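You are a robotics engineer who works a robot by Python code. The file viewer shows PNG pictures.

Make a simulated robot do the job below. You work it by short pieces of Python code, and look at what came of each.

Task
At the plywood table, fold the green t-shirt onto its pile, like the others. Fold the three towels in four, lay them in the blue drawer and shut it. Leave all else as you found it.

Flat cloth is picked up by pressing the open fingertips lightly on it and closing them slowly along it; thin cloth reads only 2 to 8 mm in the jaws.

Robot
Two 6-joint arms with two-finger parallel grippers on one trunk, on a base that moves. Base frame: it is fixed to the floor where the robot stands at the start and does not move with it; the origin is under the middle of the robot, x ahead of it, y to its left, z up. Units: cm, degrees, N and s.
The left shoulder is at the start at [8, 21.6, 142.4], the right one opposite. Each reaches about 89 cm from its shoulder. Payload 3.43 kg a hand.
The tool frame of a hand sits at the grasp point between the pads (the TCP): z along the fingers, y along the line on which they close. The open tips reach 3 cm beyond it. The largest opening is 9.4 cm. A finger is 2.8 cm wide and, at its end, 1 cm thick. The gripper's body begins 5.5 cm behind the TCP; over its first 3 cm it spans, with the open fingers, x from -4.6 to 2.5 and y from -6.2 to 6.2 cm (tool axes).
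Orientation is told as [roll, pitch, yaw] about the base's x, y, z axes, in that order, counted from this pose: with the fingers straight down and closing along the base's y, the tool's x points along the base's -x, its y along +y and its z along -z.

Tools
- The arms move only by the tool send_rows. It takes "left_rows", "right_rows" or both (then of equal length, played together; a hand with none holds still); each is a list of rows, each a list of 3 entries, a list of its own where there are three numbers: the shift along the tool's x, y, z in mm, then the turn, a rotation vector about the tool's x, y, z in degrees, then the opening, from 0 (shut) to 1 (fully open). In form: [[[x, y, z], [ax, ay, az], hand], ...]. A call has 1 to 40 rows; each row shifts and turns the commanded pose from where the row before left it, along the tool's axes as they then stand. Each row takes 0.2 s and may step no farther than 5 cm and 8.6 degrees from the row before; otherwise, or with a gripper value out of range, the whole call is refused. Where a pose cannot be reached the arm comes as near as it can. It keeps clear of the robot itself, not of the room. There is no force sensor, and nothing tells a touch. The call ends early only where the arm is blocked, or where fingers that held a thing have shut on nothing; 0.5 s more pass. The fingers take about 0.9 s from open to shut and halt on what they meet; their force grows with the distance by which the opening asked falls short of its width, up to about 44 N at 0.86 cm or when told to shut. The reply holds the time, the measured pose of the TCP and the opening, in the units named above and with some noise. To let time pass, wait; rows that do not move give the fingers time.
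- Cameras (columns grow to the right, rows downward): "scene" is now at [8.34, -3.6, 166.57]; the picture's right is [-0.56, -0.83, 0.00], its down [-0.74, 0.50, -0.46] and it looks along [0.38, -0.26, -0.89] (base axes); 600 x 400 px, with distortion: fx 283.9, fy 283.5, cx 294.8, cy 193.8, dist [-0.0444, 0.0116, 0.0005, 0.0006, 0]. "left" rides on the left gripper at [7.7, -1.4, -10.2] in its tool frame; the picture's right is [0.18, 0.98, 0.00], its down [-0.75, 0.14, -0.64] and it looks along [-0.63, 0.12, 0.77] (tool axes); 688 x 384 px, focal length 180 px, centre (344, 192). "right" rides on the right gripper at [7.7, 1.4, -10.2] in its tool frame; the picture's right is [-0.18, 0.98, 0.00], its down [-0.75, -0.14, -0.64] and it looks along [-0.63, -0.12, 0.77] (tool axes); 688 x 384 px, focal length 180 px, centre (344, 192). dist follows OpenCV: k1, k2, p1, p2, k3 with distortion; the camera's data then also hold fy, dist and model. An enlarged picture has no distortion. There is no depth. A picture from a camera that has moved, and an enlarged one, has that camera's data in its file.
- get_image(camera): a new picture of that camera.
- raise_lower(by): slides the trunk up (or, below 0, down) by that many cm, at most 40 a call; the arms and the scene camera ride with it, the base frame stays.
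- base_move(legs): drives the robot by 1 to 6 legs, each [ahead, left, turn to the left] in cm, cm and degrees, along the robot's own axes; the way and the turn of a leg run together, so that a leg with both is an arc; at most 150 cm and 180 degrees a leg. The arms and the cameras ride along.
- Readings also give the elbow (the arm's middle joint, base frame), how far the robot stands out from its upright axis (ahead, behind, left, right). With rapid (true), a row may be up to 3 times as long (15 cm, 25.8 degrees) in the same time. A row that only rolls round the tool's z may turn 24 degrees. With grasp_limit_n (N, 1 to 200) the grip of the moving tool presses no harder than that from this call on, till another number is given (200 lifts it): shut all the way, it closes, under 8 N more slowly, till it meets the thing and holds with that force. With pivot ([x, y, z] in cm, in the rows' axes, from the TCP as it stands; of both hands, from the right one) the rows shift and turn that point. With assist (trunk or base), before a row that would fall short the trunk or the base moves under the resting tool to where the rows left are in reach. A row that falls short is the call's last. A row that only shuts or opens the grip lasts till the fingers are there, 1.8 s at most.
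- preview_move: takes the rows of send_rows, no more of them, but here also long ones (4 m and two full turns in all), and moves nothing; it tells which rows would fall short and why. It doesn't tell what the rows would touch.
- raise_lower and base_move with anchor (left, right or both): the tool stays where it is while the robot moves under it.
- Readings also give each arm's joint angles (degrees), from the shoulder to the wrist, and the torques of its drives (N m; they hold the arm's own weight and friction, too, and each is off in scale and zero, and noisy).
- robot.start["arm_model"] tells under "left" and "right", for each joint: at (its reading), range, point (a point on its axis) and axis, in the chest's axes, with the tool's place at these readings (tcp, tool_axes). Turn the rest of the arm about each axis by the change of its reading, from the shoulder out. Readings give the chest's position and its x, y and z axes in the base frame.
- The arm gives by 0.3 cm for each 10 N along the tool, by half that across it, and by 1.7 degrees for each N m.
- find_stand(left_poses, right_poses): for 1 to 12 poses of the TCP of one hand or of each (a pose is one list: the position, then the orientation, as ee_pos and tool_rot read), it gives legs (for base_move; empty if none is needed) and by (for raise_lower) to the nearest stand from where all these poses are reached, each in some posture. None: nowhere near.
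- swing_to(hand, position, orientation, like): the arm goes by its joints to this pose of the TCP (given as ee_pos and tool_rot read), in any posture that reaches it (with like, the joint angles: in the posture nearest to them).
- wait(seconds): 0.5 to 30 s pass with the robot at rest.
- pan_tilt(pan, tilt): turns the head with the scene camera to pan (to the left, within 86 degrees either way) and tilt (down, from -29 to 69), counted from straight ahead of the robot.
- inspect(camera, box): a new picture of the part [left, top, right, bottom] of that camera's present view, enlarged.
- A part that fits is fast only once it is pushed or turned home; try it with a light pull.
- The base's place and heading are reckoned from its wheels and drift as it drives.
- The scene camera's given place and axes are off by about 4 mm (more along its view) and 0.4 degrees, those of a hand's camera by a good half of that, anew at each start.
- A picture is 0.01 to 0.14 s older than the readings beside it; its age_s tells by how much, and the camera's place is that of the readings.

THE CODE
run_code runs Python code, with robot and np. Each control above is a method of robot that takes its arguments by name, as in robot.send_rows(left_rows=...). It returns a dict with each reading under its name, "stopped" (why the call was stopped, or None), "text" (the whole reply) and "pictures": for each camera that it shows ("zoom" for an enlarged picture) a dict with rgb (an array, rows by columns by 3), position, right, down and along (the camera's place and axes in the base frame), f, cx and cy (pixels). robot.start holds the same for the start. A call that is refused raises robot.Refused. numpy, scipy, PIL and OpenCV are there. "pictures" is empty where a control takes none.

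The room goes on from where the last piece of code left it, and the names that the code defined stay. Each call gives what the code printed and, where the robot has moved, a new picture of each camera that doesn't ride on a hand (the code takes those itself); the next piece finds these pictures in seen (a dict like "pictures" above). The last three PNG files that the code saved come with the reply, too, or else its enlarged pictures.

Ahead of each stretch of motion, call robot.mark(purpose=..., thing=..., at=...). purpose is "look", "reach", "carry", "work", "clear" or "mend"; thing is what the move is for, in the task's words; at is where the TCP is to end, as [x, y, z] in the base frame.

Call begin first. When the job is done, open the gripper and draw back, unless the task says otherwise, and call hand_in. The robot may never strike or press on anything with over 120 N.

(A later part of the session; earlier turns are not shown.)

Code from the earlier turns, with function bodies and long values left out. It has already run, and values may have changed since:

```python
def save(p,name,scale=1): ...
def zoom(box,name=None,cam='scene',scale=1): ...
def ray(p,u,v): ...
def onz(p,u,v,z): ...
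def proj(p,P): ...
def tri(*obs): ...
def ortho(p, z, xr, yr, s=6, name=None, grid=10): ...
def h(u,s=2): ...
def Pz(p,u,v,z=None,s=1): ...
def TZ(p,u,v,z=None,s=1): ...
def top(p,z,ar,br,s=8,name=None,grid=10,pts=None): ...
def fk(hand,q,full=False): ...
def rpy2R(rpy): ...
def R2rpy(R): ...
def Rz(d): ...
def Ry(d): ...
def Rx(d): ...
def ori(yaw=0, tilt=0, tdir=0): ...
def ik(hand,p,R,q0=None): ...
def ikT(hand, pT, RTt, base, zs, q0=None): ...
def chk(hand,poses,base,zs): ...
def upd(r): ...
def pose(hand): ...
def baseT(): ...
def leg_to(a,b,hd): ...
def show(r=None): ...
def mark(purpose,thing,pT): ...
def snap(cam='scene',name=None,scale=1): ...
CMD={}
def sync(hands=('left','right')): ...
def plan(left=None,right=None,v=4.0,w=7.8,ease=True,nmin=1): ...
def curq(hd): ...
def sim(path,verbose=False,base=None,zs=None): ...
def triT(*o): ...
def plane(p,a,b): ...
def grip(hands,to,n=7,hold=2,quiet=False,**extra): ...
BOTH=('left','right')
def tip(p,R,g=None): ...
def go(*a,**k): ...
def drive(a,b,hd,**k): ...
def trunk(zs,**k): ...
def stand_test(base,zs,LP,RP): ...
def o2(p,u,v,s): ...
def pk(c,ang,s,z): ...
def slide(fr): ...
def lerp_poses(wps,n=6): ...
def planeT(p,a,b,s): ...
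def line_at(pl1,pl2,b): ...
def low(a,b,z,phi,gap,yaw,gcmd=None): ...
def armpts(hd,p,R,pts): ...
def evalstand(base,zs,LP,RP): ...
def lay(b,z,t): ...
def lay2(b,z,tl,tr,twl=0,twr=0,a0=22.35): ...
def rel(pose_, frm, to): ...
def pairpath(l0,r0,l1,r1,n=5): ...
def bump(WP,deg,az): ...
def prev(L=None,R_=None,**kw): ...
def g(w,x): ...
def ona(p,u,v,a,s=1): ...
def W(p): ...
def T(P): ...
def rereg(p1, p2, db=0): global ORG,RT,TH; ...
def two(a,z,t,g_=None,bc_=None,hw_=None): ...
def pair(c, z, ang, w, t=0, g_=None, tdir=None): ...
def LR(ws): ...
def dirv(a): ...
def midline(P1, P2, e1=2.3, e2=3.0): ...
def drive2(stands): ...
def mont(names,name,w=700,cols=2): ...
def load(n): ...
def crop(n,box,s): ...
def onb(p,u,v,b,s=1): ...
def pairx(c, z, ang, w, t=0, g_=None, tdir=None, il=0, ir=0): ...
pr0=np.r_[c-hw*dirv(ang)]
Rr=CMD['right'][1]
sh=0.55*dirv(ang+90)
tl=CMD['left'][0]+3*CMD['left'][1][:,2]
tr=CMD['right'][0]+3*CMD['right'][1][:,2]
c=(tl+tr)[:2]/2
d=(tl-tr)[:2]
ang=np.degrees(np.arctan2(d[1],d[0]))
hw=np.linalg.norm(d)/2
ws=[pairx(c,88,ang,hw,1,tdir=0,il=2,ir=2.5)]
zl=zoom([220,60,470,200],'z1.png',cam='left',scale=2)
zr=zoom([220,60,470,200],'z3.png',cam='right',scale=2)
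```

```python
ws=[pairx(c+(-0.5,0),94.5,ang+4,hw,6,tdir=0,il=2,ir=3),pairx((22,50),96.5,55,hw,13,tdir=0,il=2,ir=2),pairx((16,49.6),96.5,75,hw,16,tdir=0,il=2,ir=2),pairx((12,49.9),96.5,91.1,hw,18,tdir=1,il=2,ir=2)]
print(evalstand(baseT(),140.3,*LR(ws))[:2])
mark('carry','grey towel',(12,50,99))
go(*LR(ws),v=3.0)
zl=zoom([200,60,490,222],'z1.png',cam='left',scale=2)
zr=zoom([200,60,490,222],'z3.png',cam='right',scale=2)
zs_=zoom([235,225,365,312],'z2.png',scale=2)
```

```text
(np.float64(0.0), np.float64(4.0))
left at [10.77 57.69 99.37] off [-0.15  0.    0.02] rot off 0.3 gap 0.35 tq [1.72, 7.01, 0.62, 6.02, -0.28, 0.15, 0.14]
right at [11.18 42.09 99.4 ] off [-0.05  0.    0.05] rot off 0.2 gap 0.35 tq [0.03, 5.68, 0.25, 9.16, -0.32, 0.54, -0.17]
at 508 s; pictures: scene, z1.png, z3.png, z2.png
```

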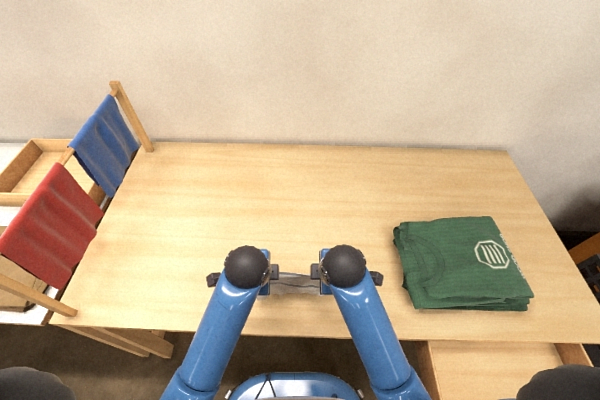

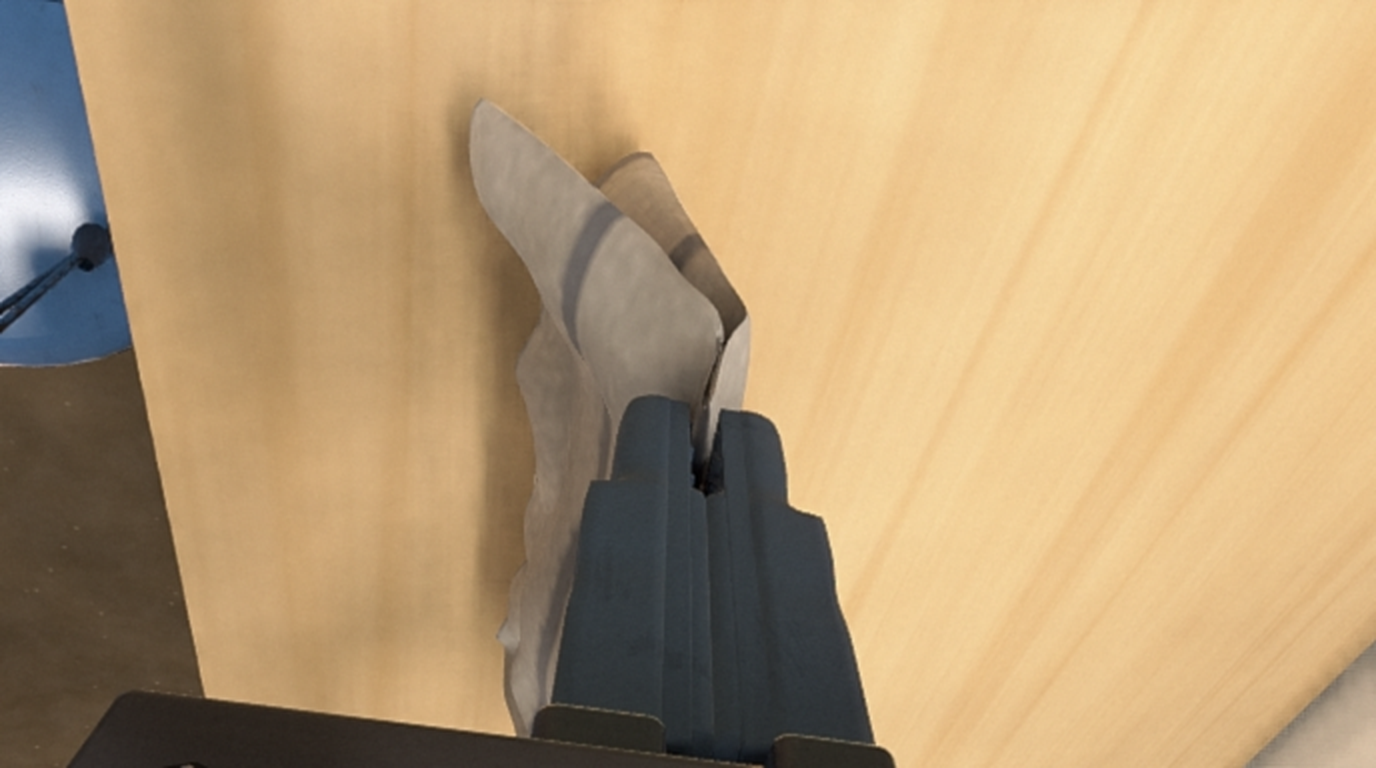

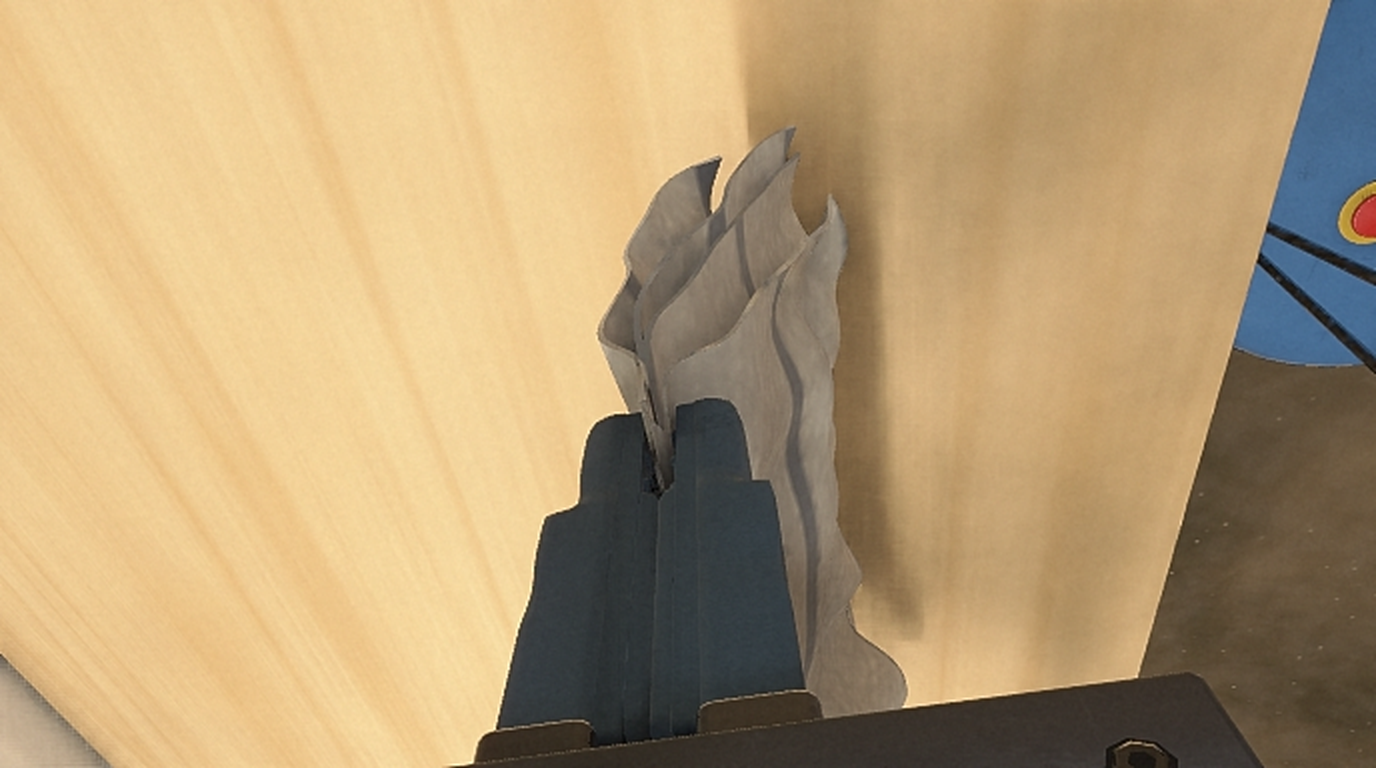

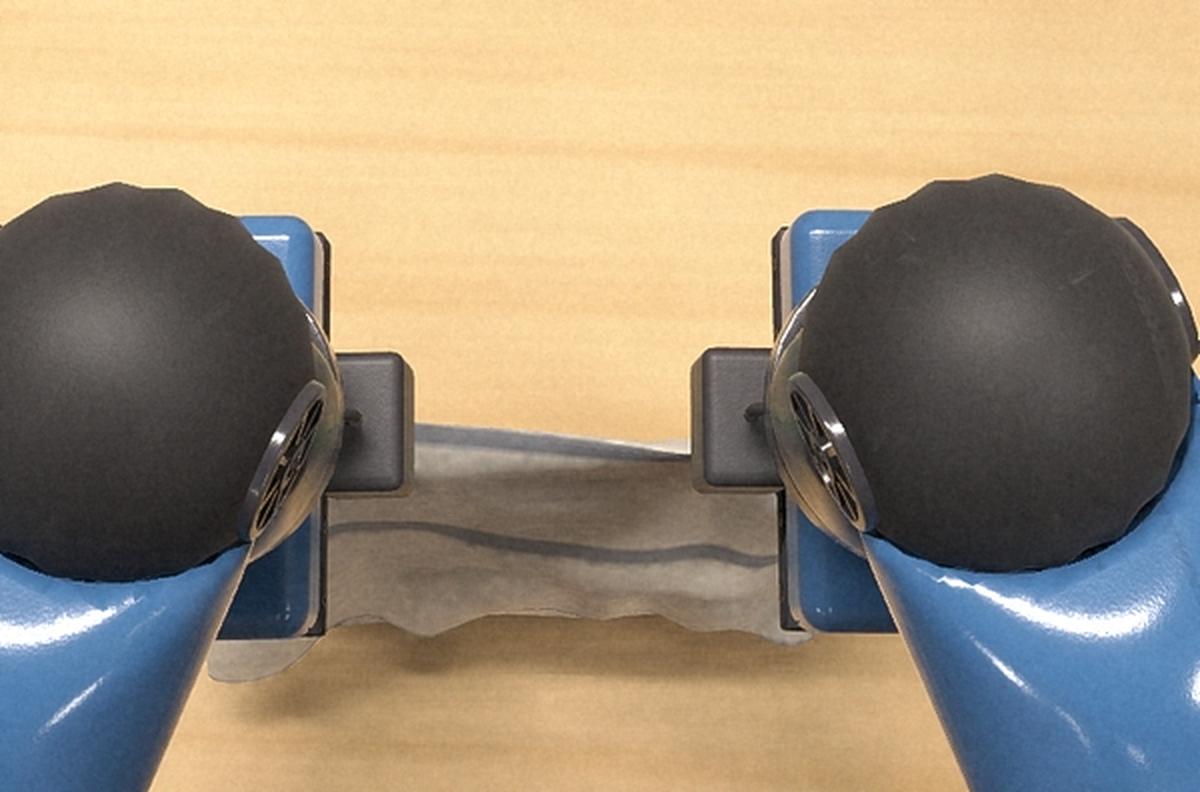

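```python
rereg((0.9+0.75,95.6),(-0.7+0.75,-0.5))
mark('carry','grey towel',(-33,-9,99))
drive2([(-56,33,0),(-72,-10,0)])
zs_=zoom([190,200,410,346],'z2.png',scale=2)
zl=snap('left','z1.png',2)
zr=snap('right','z3.png',2)
show()
```

```text
turn -0.95 base [-27.6  48.9   2. ]
base [-72.5  -8.2  -1.6]
left [-34.41  -1.5   99.34] rpy [ 18.1  -2.  -91.3] gap 0.35 q [-29.1, -7.9, 0.0, 132.3, -7.3, -107.4, -63.7] tq [1.13, 6.64, 0.64, 6.14, -0.5, 0.18, 0.18]
right [-34.67 -17.11  99.38] rpy [-18.1  -1.9  88.6] gap 0.35 q [-28.9, -7.8, 0.0, 132.3, -7.3, -107.6, -64.1] tq [0.91, 5.46, 0.26, 8.95, -0.27, 0.45, -0.16]
t 513.6 base [-72.5  -8.2  -1.6] zs 140.34 out [41.0, 40.0, 32.0, 37.0] head [0.1, 52.1]
at 514 s; pictures: scene, z2.png, z1.png, z3.png
```

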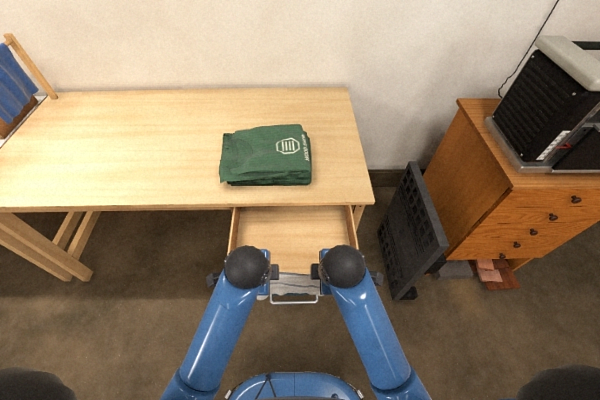

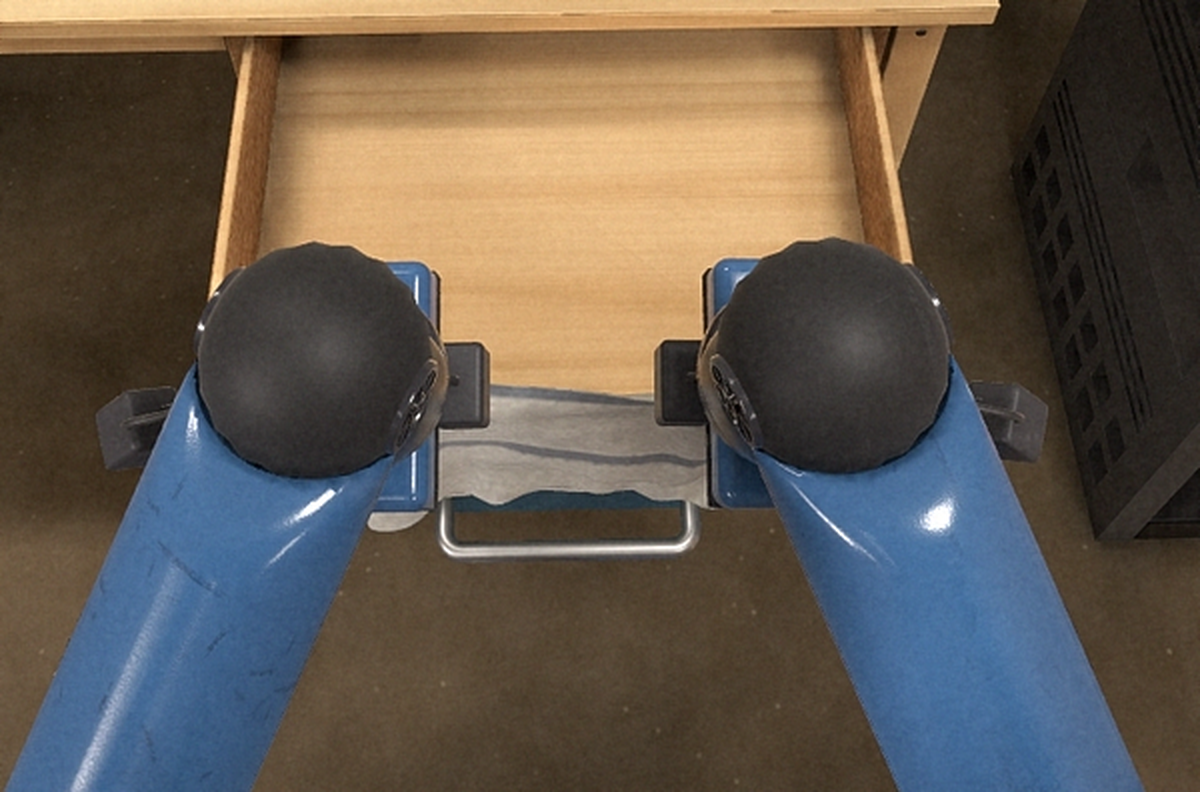

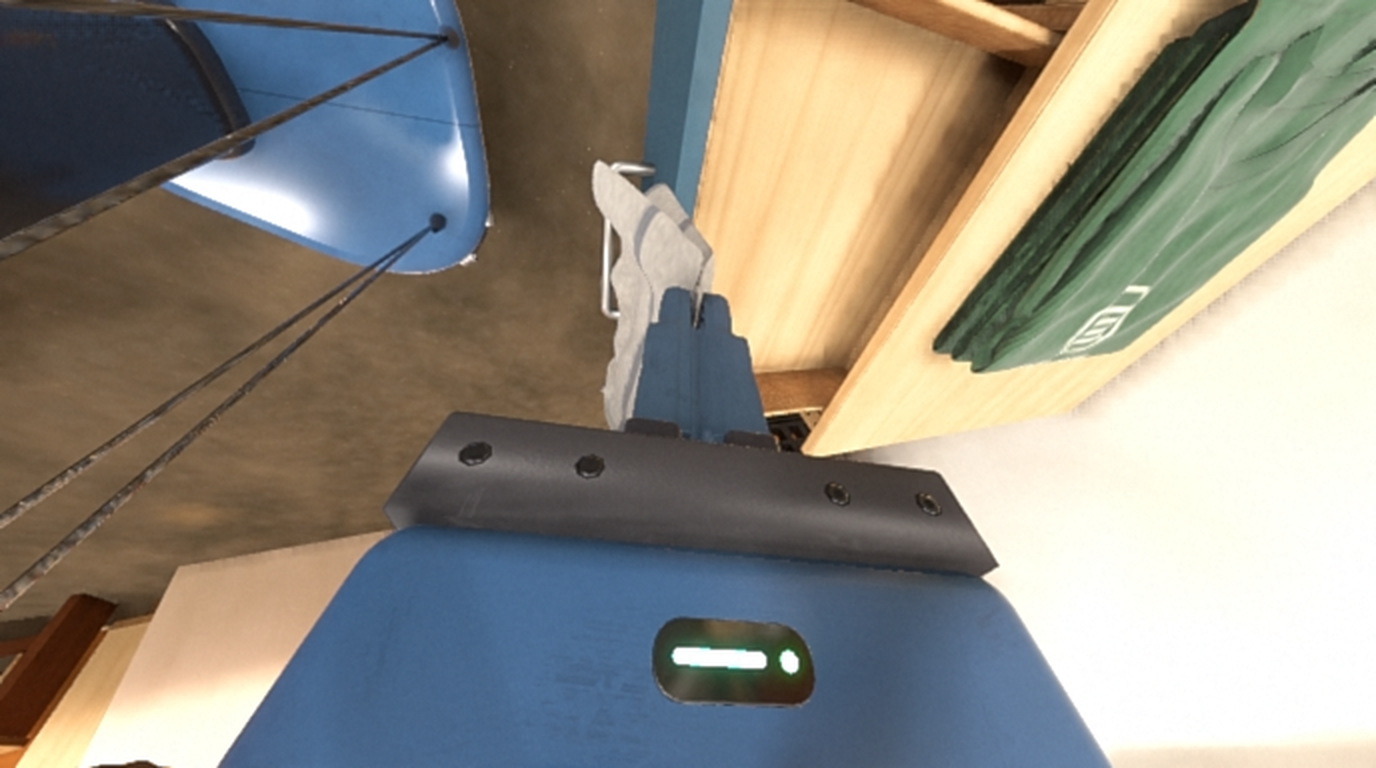

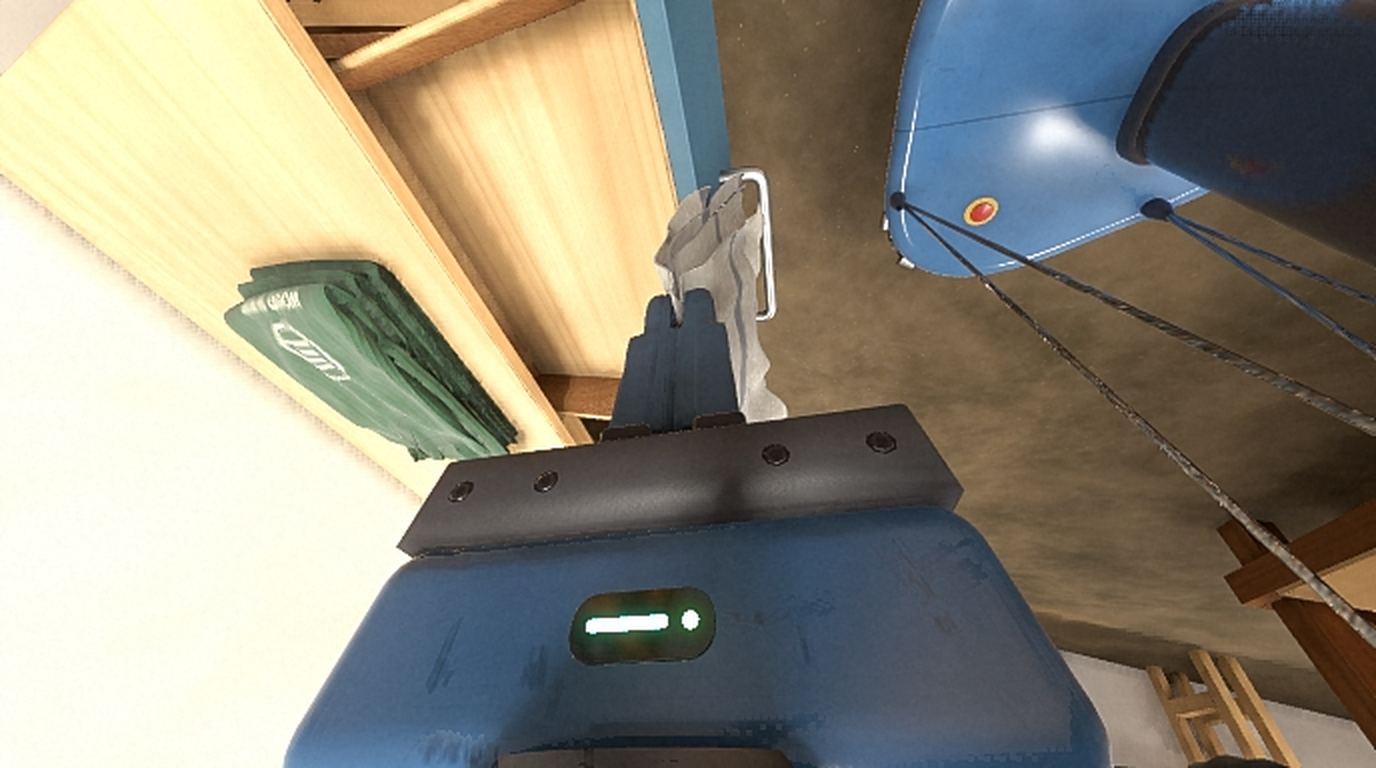

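```python
print('wall outer',TZ(zl,696,20,79.4,2),TZ(zl,675,180,79.4,2),TZ(zr,667,10,79.4,2),TZ(zr,695,185,79.4,2))
print('blue inner',TZ(zl,730,20,79.4,2),TZ(zl,698,190,79.4,2),TZ(zr,638,10,79.4,2),TZ(zr,678,200,79.4,2))
print('table edge',TZ(zl,1100,20,82,2),TZ(zl,830,425,82,2),TZ(zr,293,10,82,2),TZ(zr,555,415,82,2))
print('handle',triT(o2(zl,608,316,2),o2(zr,765,175,2)),triT(o2(zl,612,167,2),o2(zr,770,316,2)))
print('side walls',TZ(zs_,232,200,79.4,2),TZ(zs_,888,200,79.4,2),'table corner',TZ(zs_,998,4,82,2))
```

```text
wall outer [-29.4   8.2  79.4] [-29.4  -0.3  79.4] [-29.3 -27.7  79.4] [-29.  -18.2  79.4]
blue inner [-27.3   8.6  79.4] [-27.4  -0.8  79.4] [-27.5 -28.1  79.4] [-27.4 -17.3  79.4]
table edge [-0.4 13.6 82. ] [ -0.5 -30.6  82. ] [ -3.3 -33.8  82. ] [-2.3  8.  82. ]
handle (array([-33.05, -16.51,  72.71]), [0.12, 0.12]) (array([-32.68,  -1.66,  72.05]), [0.19, 0.19])
side walls [-13.2  12.4  79.4] [-14.2 -30.1  79.4] table corner [ -0.5 -39.4  82. ]
at 514 s; pictures: none, as the robot has not moved
```

```python
bc_=-9.3
ws=[pairx((a_,bc_),z_,89.5,hw,t_,tdir=0,il=2,ir=2) for a_,z_,t_ in ((-28,84.5,14),(-22.5,79.8,10),(-19,75,6),(-15.5,72.3,3),(-12.5,71.0,0))]
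print(evalstand(baseT(),131,*LR(ws)))
mark('carry','grey towel',(-12.5,-9.3,74))
trunk(131)
go(*LR(ws[:3]),v=2.6)
zl=zoom([170,40,490,220],'z1.png',cam='left',scale=2)
zr=zoom([198,40,518,220],'z3.png',cam='right',scale=2)
```

```text
(np.float64(0.0), np.float64(7.8), [array([ -23.,    0.,  119.,   -4., -106.,  -67.,  -23.,    1.,  119.,
         -3., -106.,  -69.]), array([ -19.,    8.,  102.,   -2., -100.,  -70.,  -19.,    9.,  101.,
         -1.,  -99.,  -72.]), array([-17.,  15.,  84.,   0., -93., -72., -17.,  16.,  83.,   0., -93.,
       -74.]), array([-15.,  23.,  68.,   1., -87., -74., -16.,  24.,  66.,   1., -87.,
       -75.]), array([-14.,  32.,  50.,   2., -82., -76., -15.,  34.,  48.,   2., -81.,
       -77.])])
zs 130.94
left at [-19.18  -1.47  77.9 ] off [ 0.06  0.02 -0.08] rot off 0.2 gap 0.35 tq [1.79, 13.98, 0.65, 6.9, -0.3, -0.11, 0.15]
right at [-19.42 -17.16  77.94] off [-0.04 -0.06 -0.04] rot off 0.2 gap 0.35 tq [0.72, 13.57, 0.21, 9.53, -0.23, 0.03, -0.06]
at 519 s; pictures: scene, z1.png, z3.png
```

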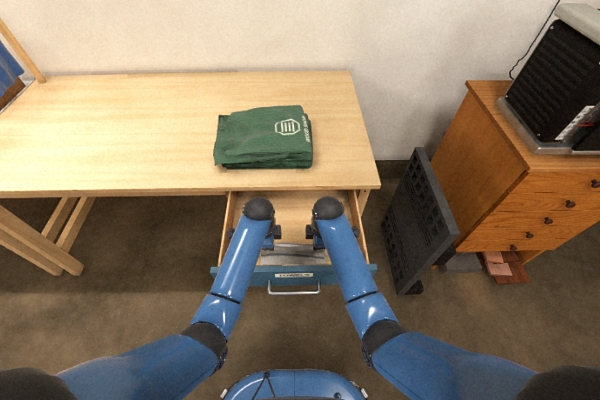

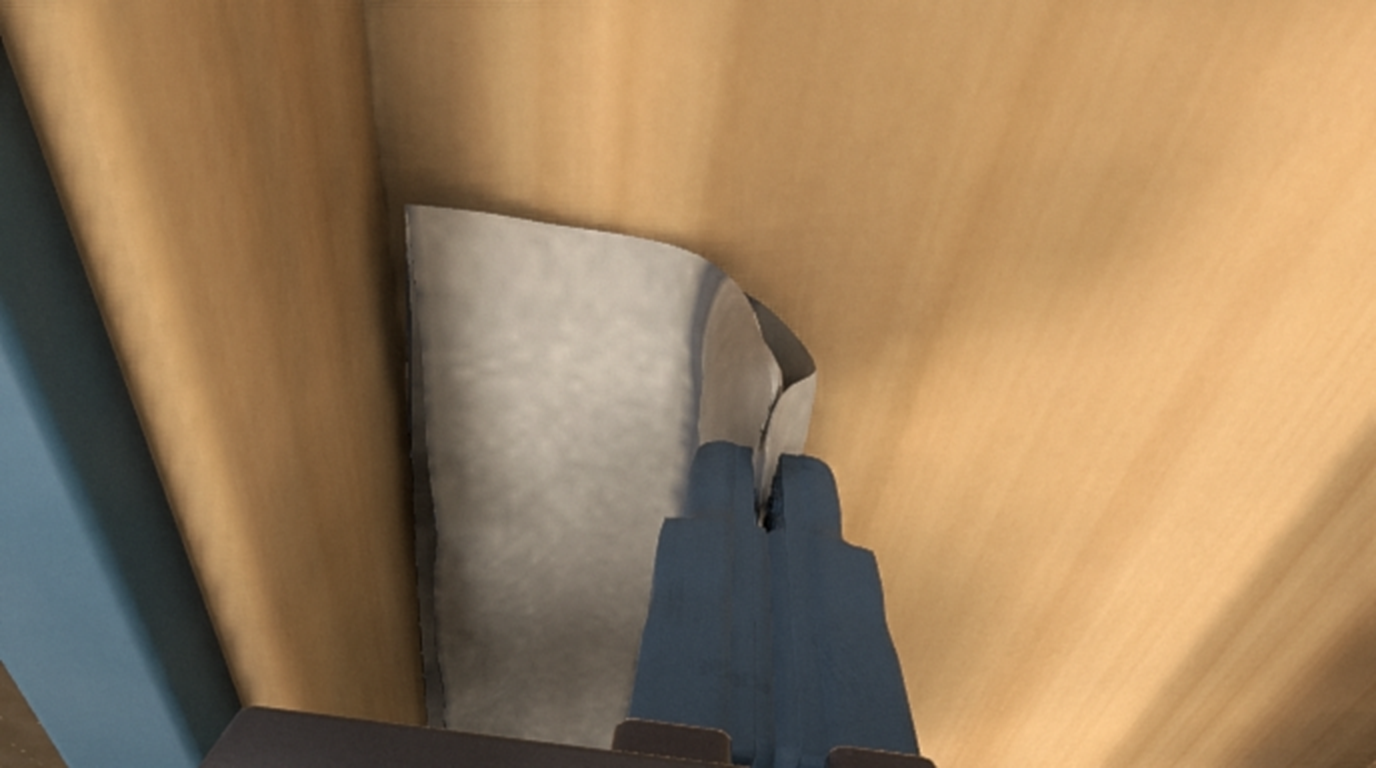

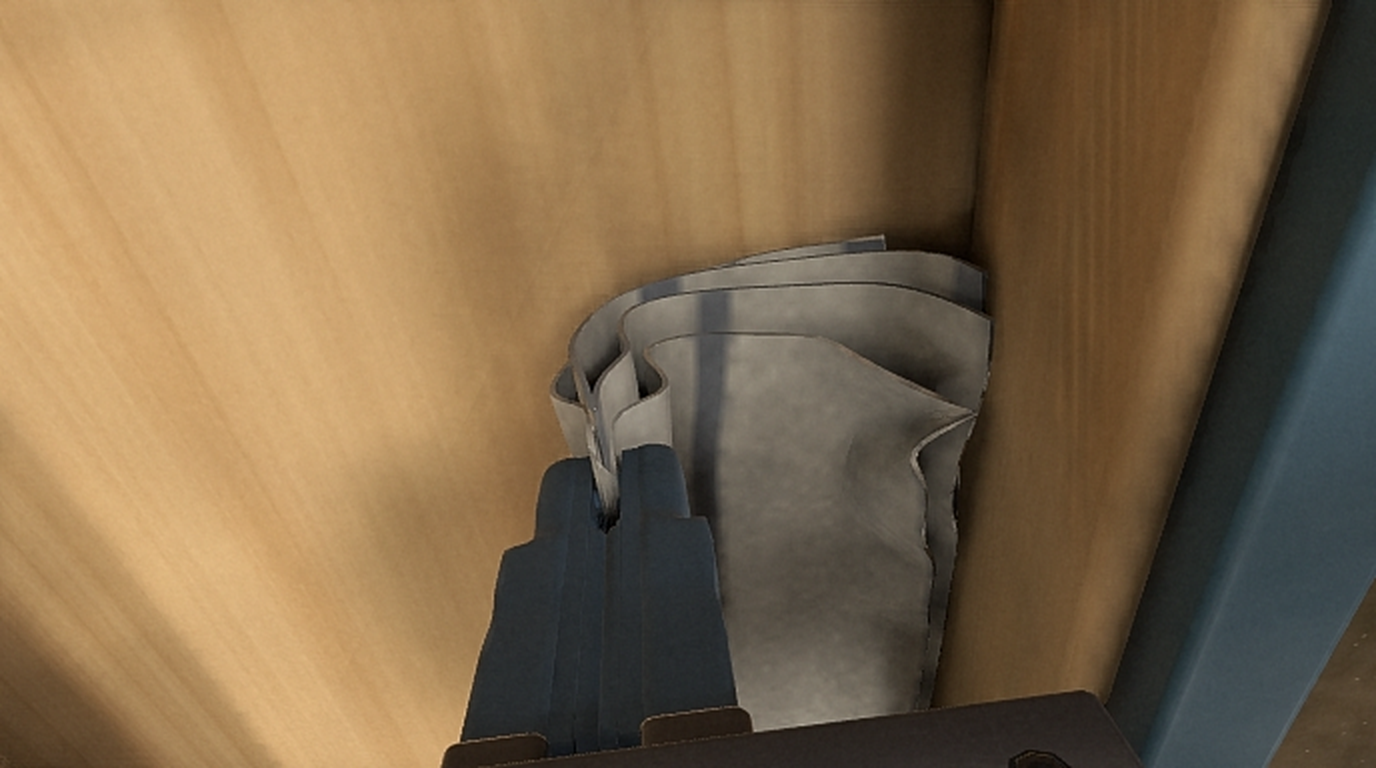

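```python
ws=[pairx((a_,bc_),z_,89.5,hw,t_,tdir=0,il=2,ir=2) for a_,z_,t_ in ((-15.5,72.3,1),(-12.5,70.8,-4))]
print(evalstand(baseT(),131,*LR(ws))[:2])
go(*LR(ws),v=2.0)
zl=zoom([130,40,490,240],'z1.png',cam='left',scale=2)
zr=zoom([198,40,558,240],'z3.png',cam='right',scale=2)
```

```text
(np.float64(0.0), np.float64(7.8))
left at [-12.23  -1.48  73.74] off [-0.01  0.01 -0.05] rot off 0.2 gap 0.35 tq [1.31, 19.12, 0.59, 5.89, -0.29, -0.2, 0.21]
right at [-12.4 -17.1  73.8] off [-0.05  0.01  0.01] rot off 0.2 gap 0.35 tq [0.38, 19.09, 0.22, 8.32, -0.23, -0.32, -0.02]
at 520 s; pictures: scene, z1.png, z3.png
```

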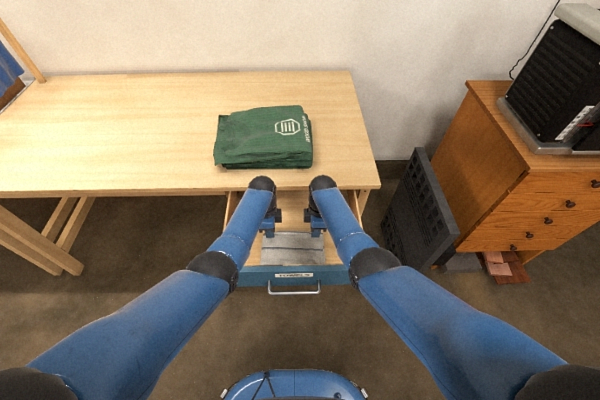

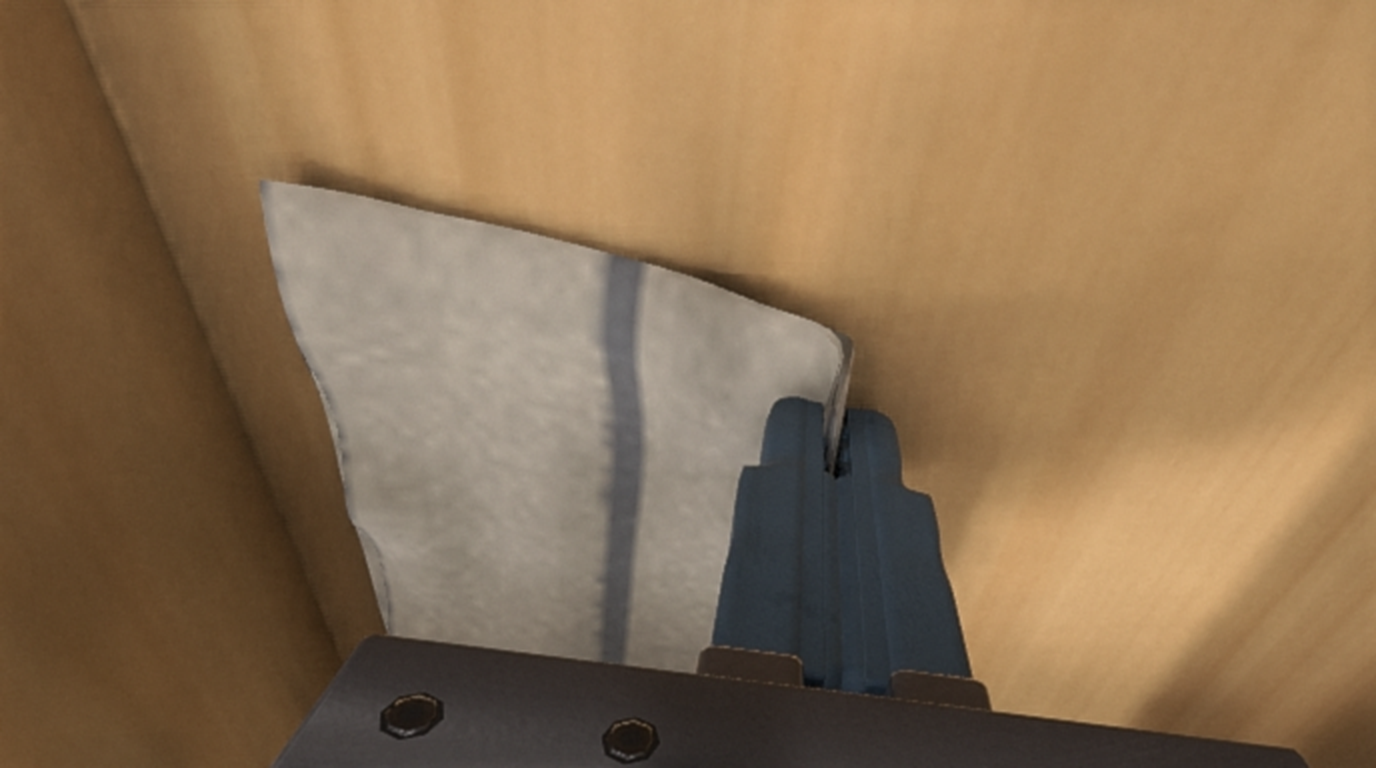

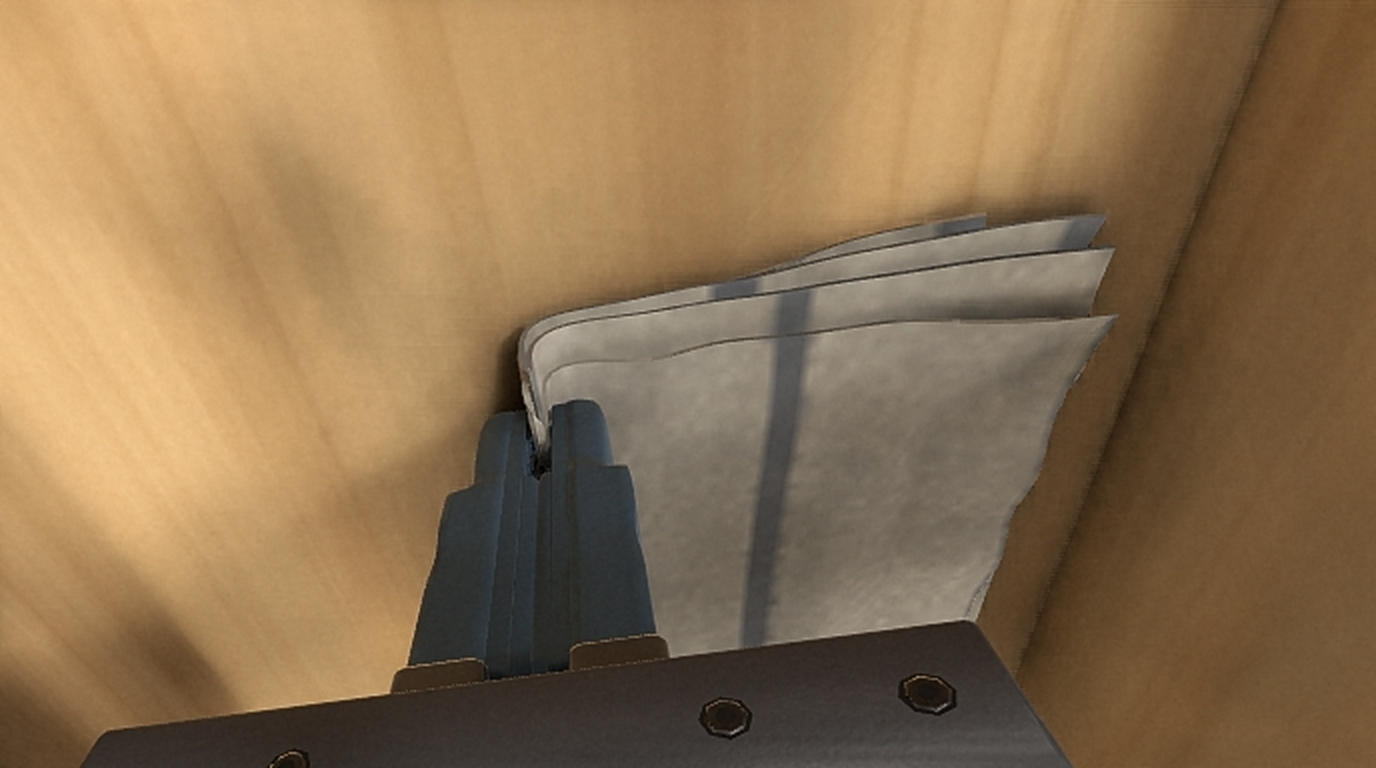

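```python
mark('clear','grey towel',(-20,-9.3,94))
grip(BOTH,4.0,n=3,hold=1,quiet=True)
ws=[pairx((-11.2,bc_),72.5,89.5,hw+0.3,-2,4.2,tdir=0,il=2,ir=2),pairx((-12,bc_),79,89.5,9.5,4,4.2,tdir=0),pairx((-17,bc_),89,89.5,13.5,14,4.2,tdir=0)]
go(*LR(ws),v=3.5)
zs_=zoom([250,215,345,278],'z2.png',scale=2)
zl=zoom([250,70,450,182],'z1.png',cam='left',scale=2)
zr=zoom([238,70,438,182],'z3.png',cam='right',scale=2)
```

```text
left at [-17.66   4.22  91.84] off [-0.05  0.02 -0.07] rot off 0.3 gap 4.05 tq [0.61, 15.09, 0.53, 5.83, -0.09, 0.25, 0.12]
right at [-17.84 -22.82  91.87] off [-0.   -0.02 -0.04] rot off 0.5 gap 4.25 tq [-0.04, 15.0, 0.24, 8.4, -0.06, 0.37, -0.05]
at 529 s; pictures: scene, z2.png, z1.png, z3.png
```

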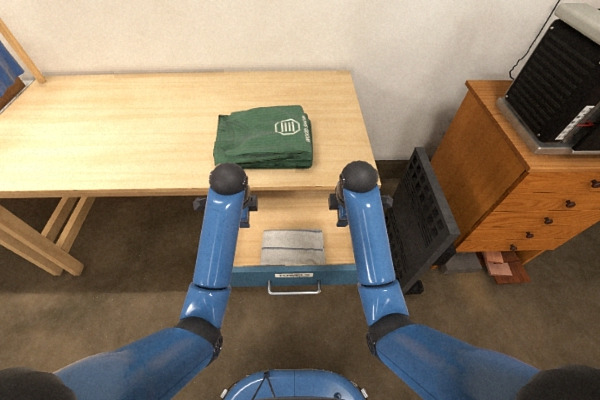

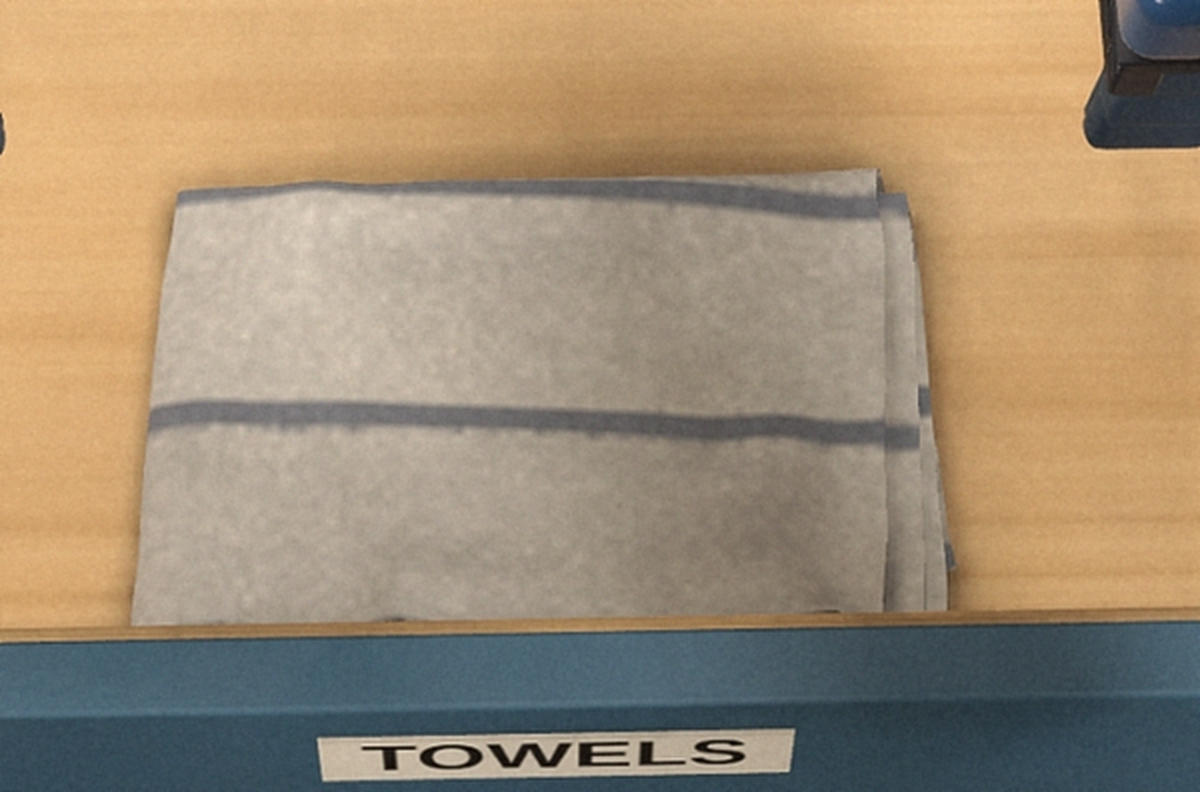

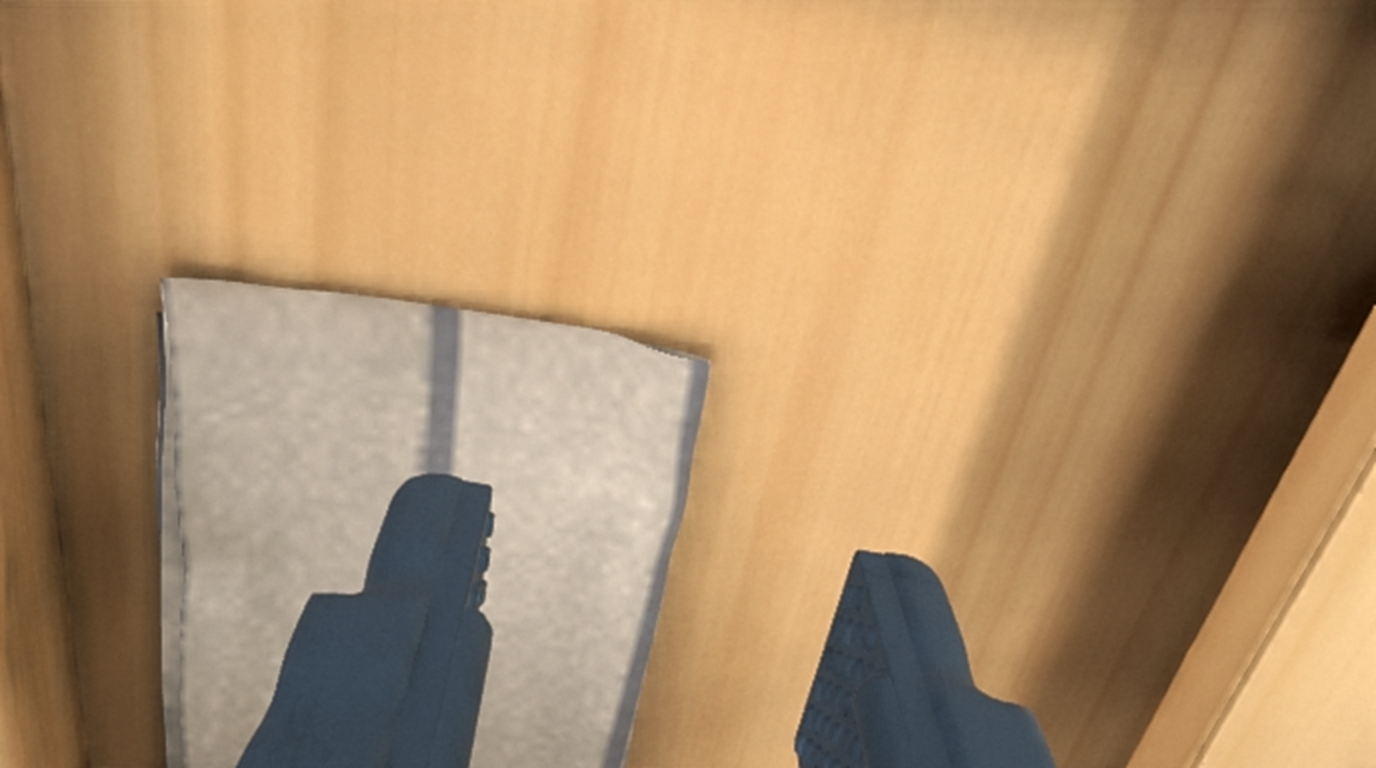

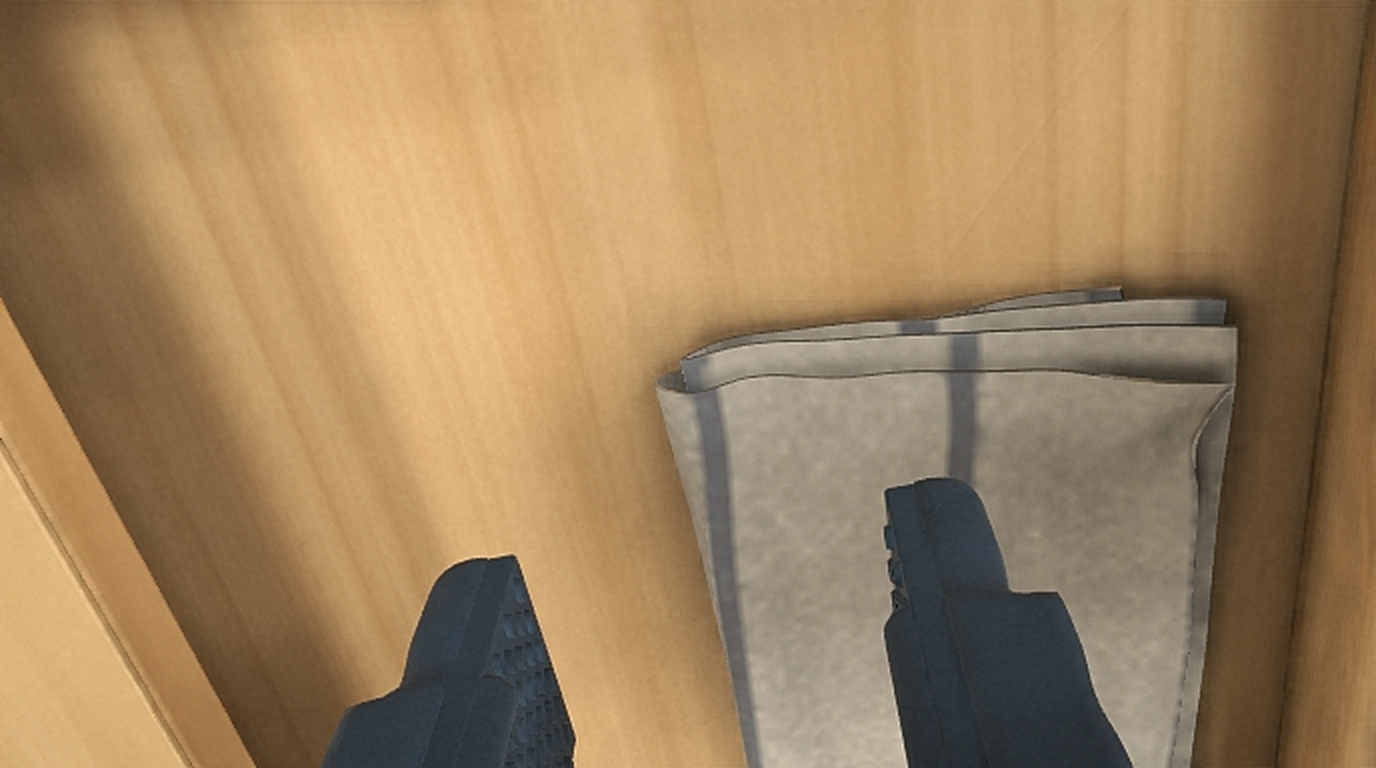

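```python
def railpair(an,af,b,z,tl,tr,dl,dr,g_=None):
    # left hand near, right hand far, closing across the rail; leans tl/tr toward azimuth dl/dr
    def o(yaw,t,d):
        zdir=Rz(d)@np.array([np.sin(np.radians(t)),0,-np.cos(np.radians(t))])
        x0=np.array([-1.,0,0]) if yaw==0 else np.array([1.,0,0])
        y=np.cross(zdir,x0);y/=np.linalg.norm(y);x=np.cross(y,zdir)
        return np.column_stack([x,y,zdir])
    return tip((an,b,z),o(0,tl,dl),g_),tip((af,b,z),o(180,tr,dr),g_)
print(np.allclose(railpair(0,0,0,0,0,0,0,0)[0][1],ori(0)),np.allclose(railpair(0,0,0,0,0,0,0,0)[1][1],ori(180)))
res=[]
for bb in (58,66,74,82):
  for hd in (25,35,45):
    for tl,tr,dl,dr in ((30,30,90,90),(35,35,70,70),(40,40,60,70),(30,40,45,70)):
        ws=[railpair(8.5,29,112.5,112.5,tl,tr,dl,dr),railpair(8.5,29,110,118,tl,tr,dl,dr)]
        r_=evalstand((-25,bb,hd),150.5,*LR(ws)); res.append((bb,hd,tl,tr,dl,dr,r_[0],r_[1],r_[2][1]))
for x in res:
    if x[6]<0.2: print(x)
```

```text
True True
(58, 25, 40, 40, 60, 70, np.float64(0.0), np.float64(11.0), array([   5.,    7.,  131.,  -19., -101.,  -46.,  -34.,   53.,   51.,
          8.,  -65., -117.]))
(58, 25, 30, 40, 45, 70, np.float64(0.0), np.float64(14.3), array([  12.,   12.,  129.,   -4., -111.,  -44.,  -34.,   53.,   51.,
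          8.,  -65., -117.]))
(58, 35, 35, 35, 70, 70, np.float64(0.0), np.float64(8.7), array([  -9.,   17.,  119.,  -25., -108.,  -43.,  -25.,   49.,   62.,
          6.,  -76., -116.]))
(58, 35, 40, 40, 60, 70, np.float64(0.0), np.float64(11.2), array([  -7.,   12.,  124.,  -20., -100.,  -44.,  -25.,   45.,   67.,
          7.,  -73., -116.]))
(58, 35, 30, 40, 45, 70, np.float64(0.0), np.float64(14.3), array([  -0.,   17.,  122.,   -5., -109.,  -42.,  -25.,   45.,   67.,
          7.,  -73., -116.]))
(58, 45, 30, 30, 90, 90, np.float64(0.0), np.float64(8.1), array([ -21.,   29.,  102.,  -30., -114.,  -41.,  -11.,   48.,   66.,
         16.,  -88., -120.]))
(58, 45, 35, 35, 70, 70, np.float64(0.0), np.float64(8.8), array([ -19.,   22.,  111.,  -25., -105.,  -41.,  -15.,   41.,   76.,
          6.,  -83., -116.]))
(58, 45, 40, 40, 60, 70, np.float64(0.0), np.float64(11.4), array([ -18.,   17.,  116.,  -21.,  -98.,  -42.,  -14.,   38.,   80.,
          7.,  -79., -115.]))
(58, 45, 30, 40, 45, 70, np.float64(0.0), np.float64(14.2), array([ -12.,   22.,  114.,   -6., -106.,  -41.,  -14.,   38.,   80.,
          7.,  -79., -115.]))
(66, 25, 35, 35, 70, 70, np.float64(0.0), np.float64(7.9), array([ -10.,    8.,  132.,  -31., -115.,  -38.,  -30.,   44.,   72.,
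          9.,  -82., -120.]))
(66, 25, 40, 40, 60, 70, np.float64(0.0), np.float64(10.5), array([  -9.,    3.,  136.,  -28., -106.,  -38.,  -30.,   40.,   76.,
         10.,  -78., -120.]))
(66, 25, 30, 40, 45, 70, np.float64(0.0), np.float64(13.6), array([   0.,    7.,  137.,  -11., -115.,  -36.,  -30.,   40.,   76.,
         10.,  -78., -120.]))
(66, 35, 35, 35, 70, 70, np.float64(0.0), np.float64(8.2), array([ -20.,   13.,  125.,  -31., -113.,  -37.,  -21.,   37.,   84.,
          8.,  -87., -119.]))
(66, 35, 40, 40, 60, 70, np.float64(0.0), np.float64(10.7), array([ -20.,    8.,  129.,  -28., -105.,  -37.,  -20.,   34.,   88.,
         10.,  -83., -118.]))
(66, 35, 30, 40, 45, 70, np.float64(0.0), np.float64(13.3), array([ -12.,   12.,  129.,  -12., -113.,  -35.,  -20.,   34.,   88.,
         10.,  -83., -118.]))
(66, 45, 35, 35, 70, 70, np.float64(0.0), np.float64(8.3), array([ -30.,   18.,  117.,  -30., -110.,  -36.,  -10.,   31.,   95.,
          8.,  -92., -119.]))
(66, 45, 40, 40, 60, 70, np.float64(0.0), np.float64(10.8), array([ -29.,   13.,  122.,  -27., -103.,  -36.,  -10.,   28.,   98.,
         10.,  -87., -118.]))
(66, 45, 30, 40, 45, 70, np.float64(0.0), np.float64(13.0), array([ -22.,   17.,  122.,  -11., -110.,  -34.,  -10.,   28.,   98.,
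         10.,  -87., -118.]))
(74, 25, 40, 40, 60, 70, np.float64(0.0), np.float64(9.8), array([ -25.,    1.,  138.,  -37., -112.,  -29.,  -24.,   31.,   94.,
         13.,  -86., -122.]))
(74, 35, 40, 40, 60, 70, np.float64(0.0), np.float64(10.0), array([ -34.,    6.,  131.,  -36., -110.,  -28.,  -14.,   25.,  103.,
         13.,  -90., -122.]))
(74, 45, 40, 40, 60, 70, np.float64(0.0), np.float64(10.1), array([ -42.,   12.,  124.,  -34., -108.,  -29.,   -3.,   20.,  112.,
         14.,  -94., -122.]))
(74, 45, 30, 40, 45, 70, np.float64(0.0), np.float64(11.7), array([ -34.,   14.,  126.,  -18., -114.,  -26.,   -3.,   20.,  112.,
         14.,  -94., -122.]))
(82, 45, 40, 40, 60, 70, np.float64(0.0), np.float64(8.5), array([ -55.,   12.,  124.,  -41., -113.,  -21.,    5.,   13.,  123.,
         19.,  -99., -126.]))
at 529 s; pictures: none, as the robot has not moved
```

```python
import inspect as _i, time
show()
```

```text
left [-17.66   4.22  91.84] rpy [ 13.8   0.3 -90.5] gap 4.05 q [-10.8, 16.5, 0.0, 107.1, -3.3, -110.1, -79.8] tq [0.61, 15.09, 0.53, 5.83, -0.09, 0.25, 0.12]
right [-17.84 -22.82  91.87] rpy [-13.6  -0.3  89.6] gap 4.25 q [-11.0, 17.3, 0.0, 105.9, -2.1, -109.8, -81.0] tq [-0.04, 15.0, 0.24, 8.4, -0.06, 0.37, -0.05]
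t 529.4 base [-72.5  -8.2  -1.5] zs 130.95 out [59.0, 40.0, 32.0, 37.0] head [0.1, 52.1]
at 529 s; pictures: none, as the robot has not moved
```

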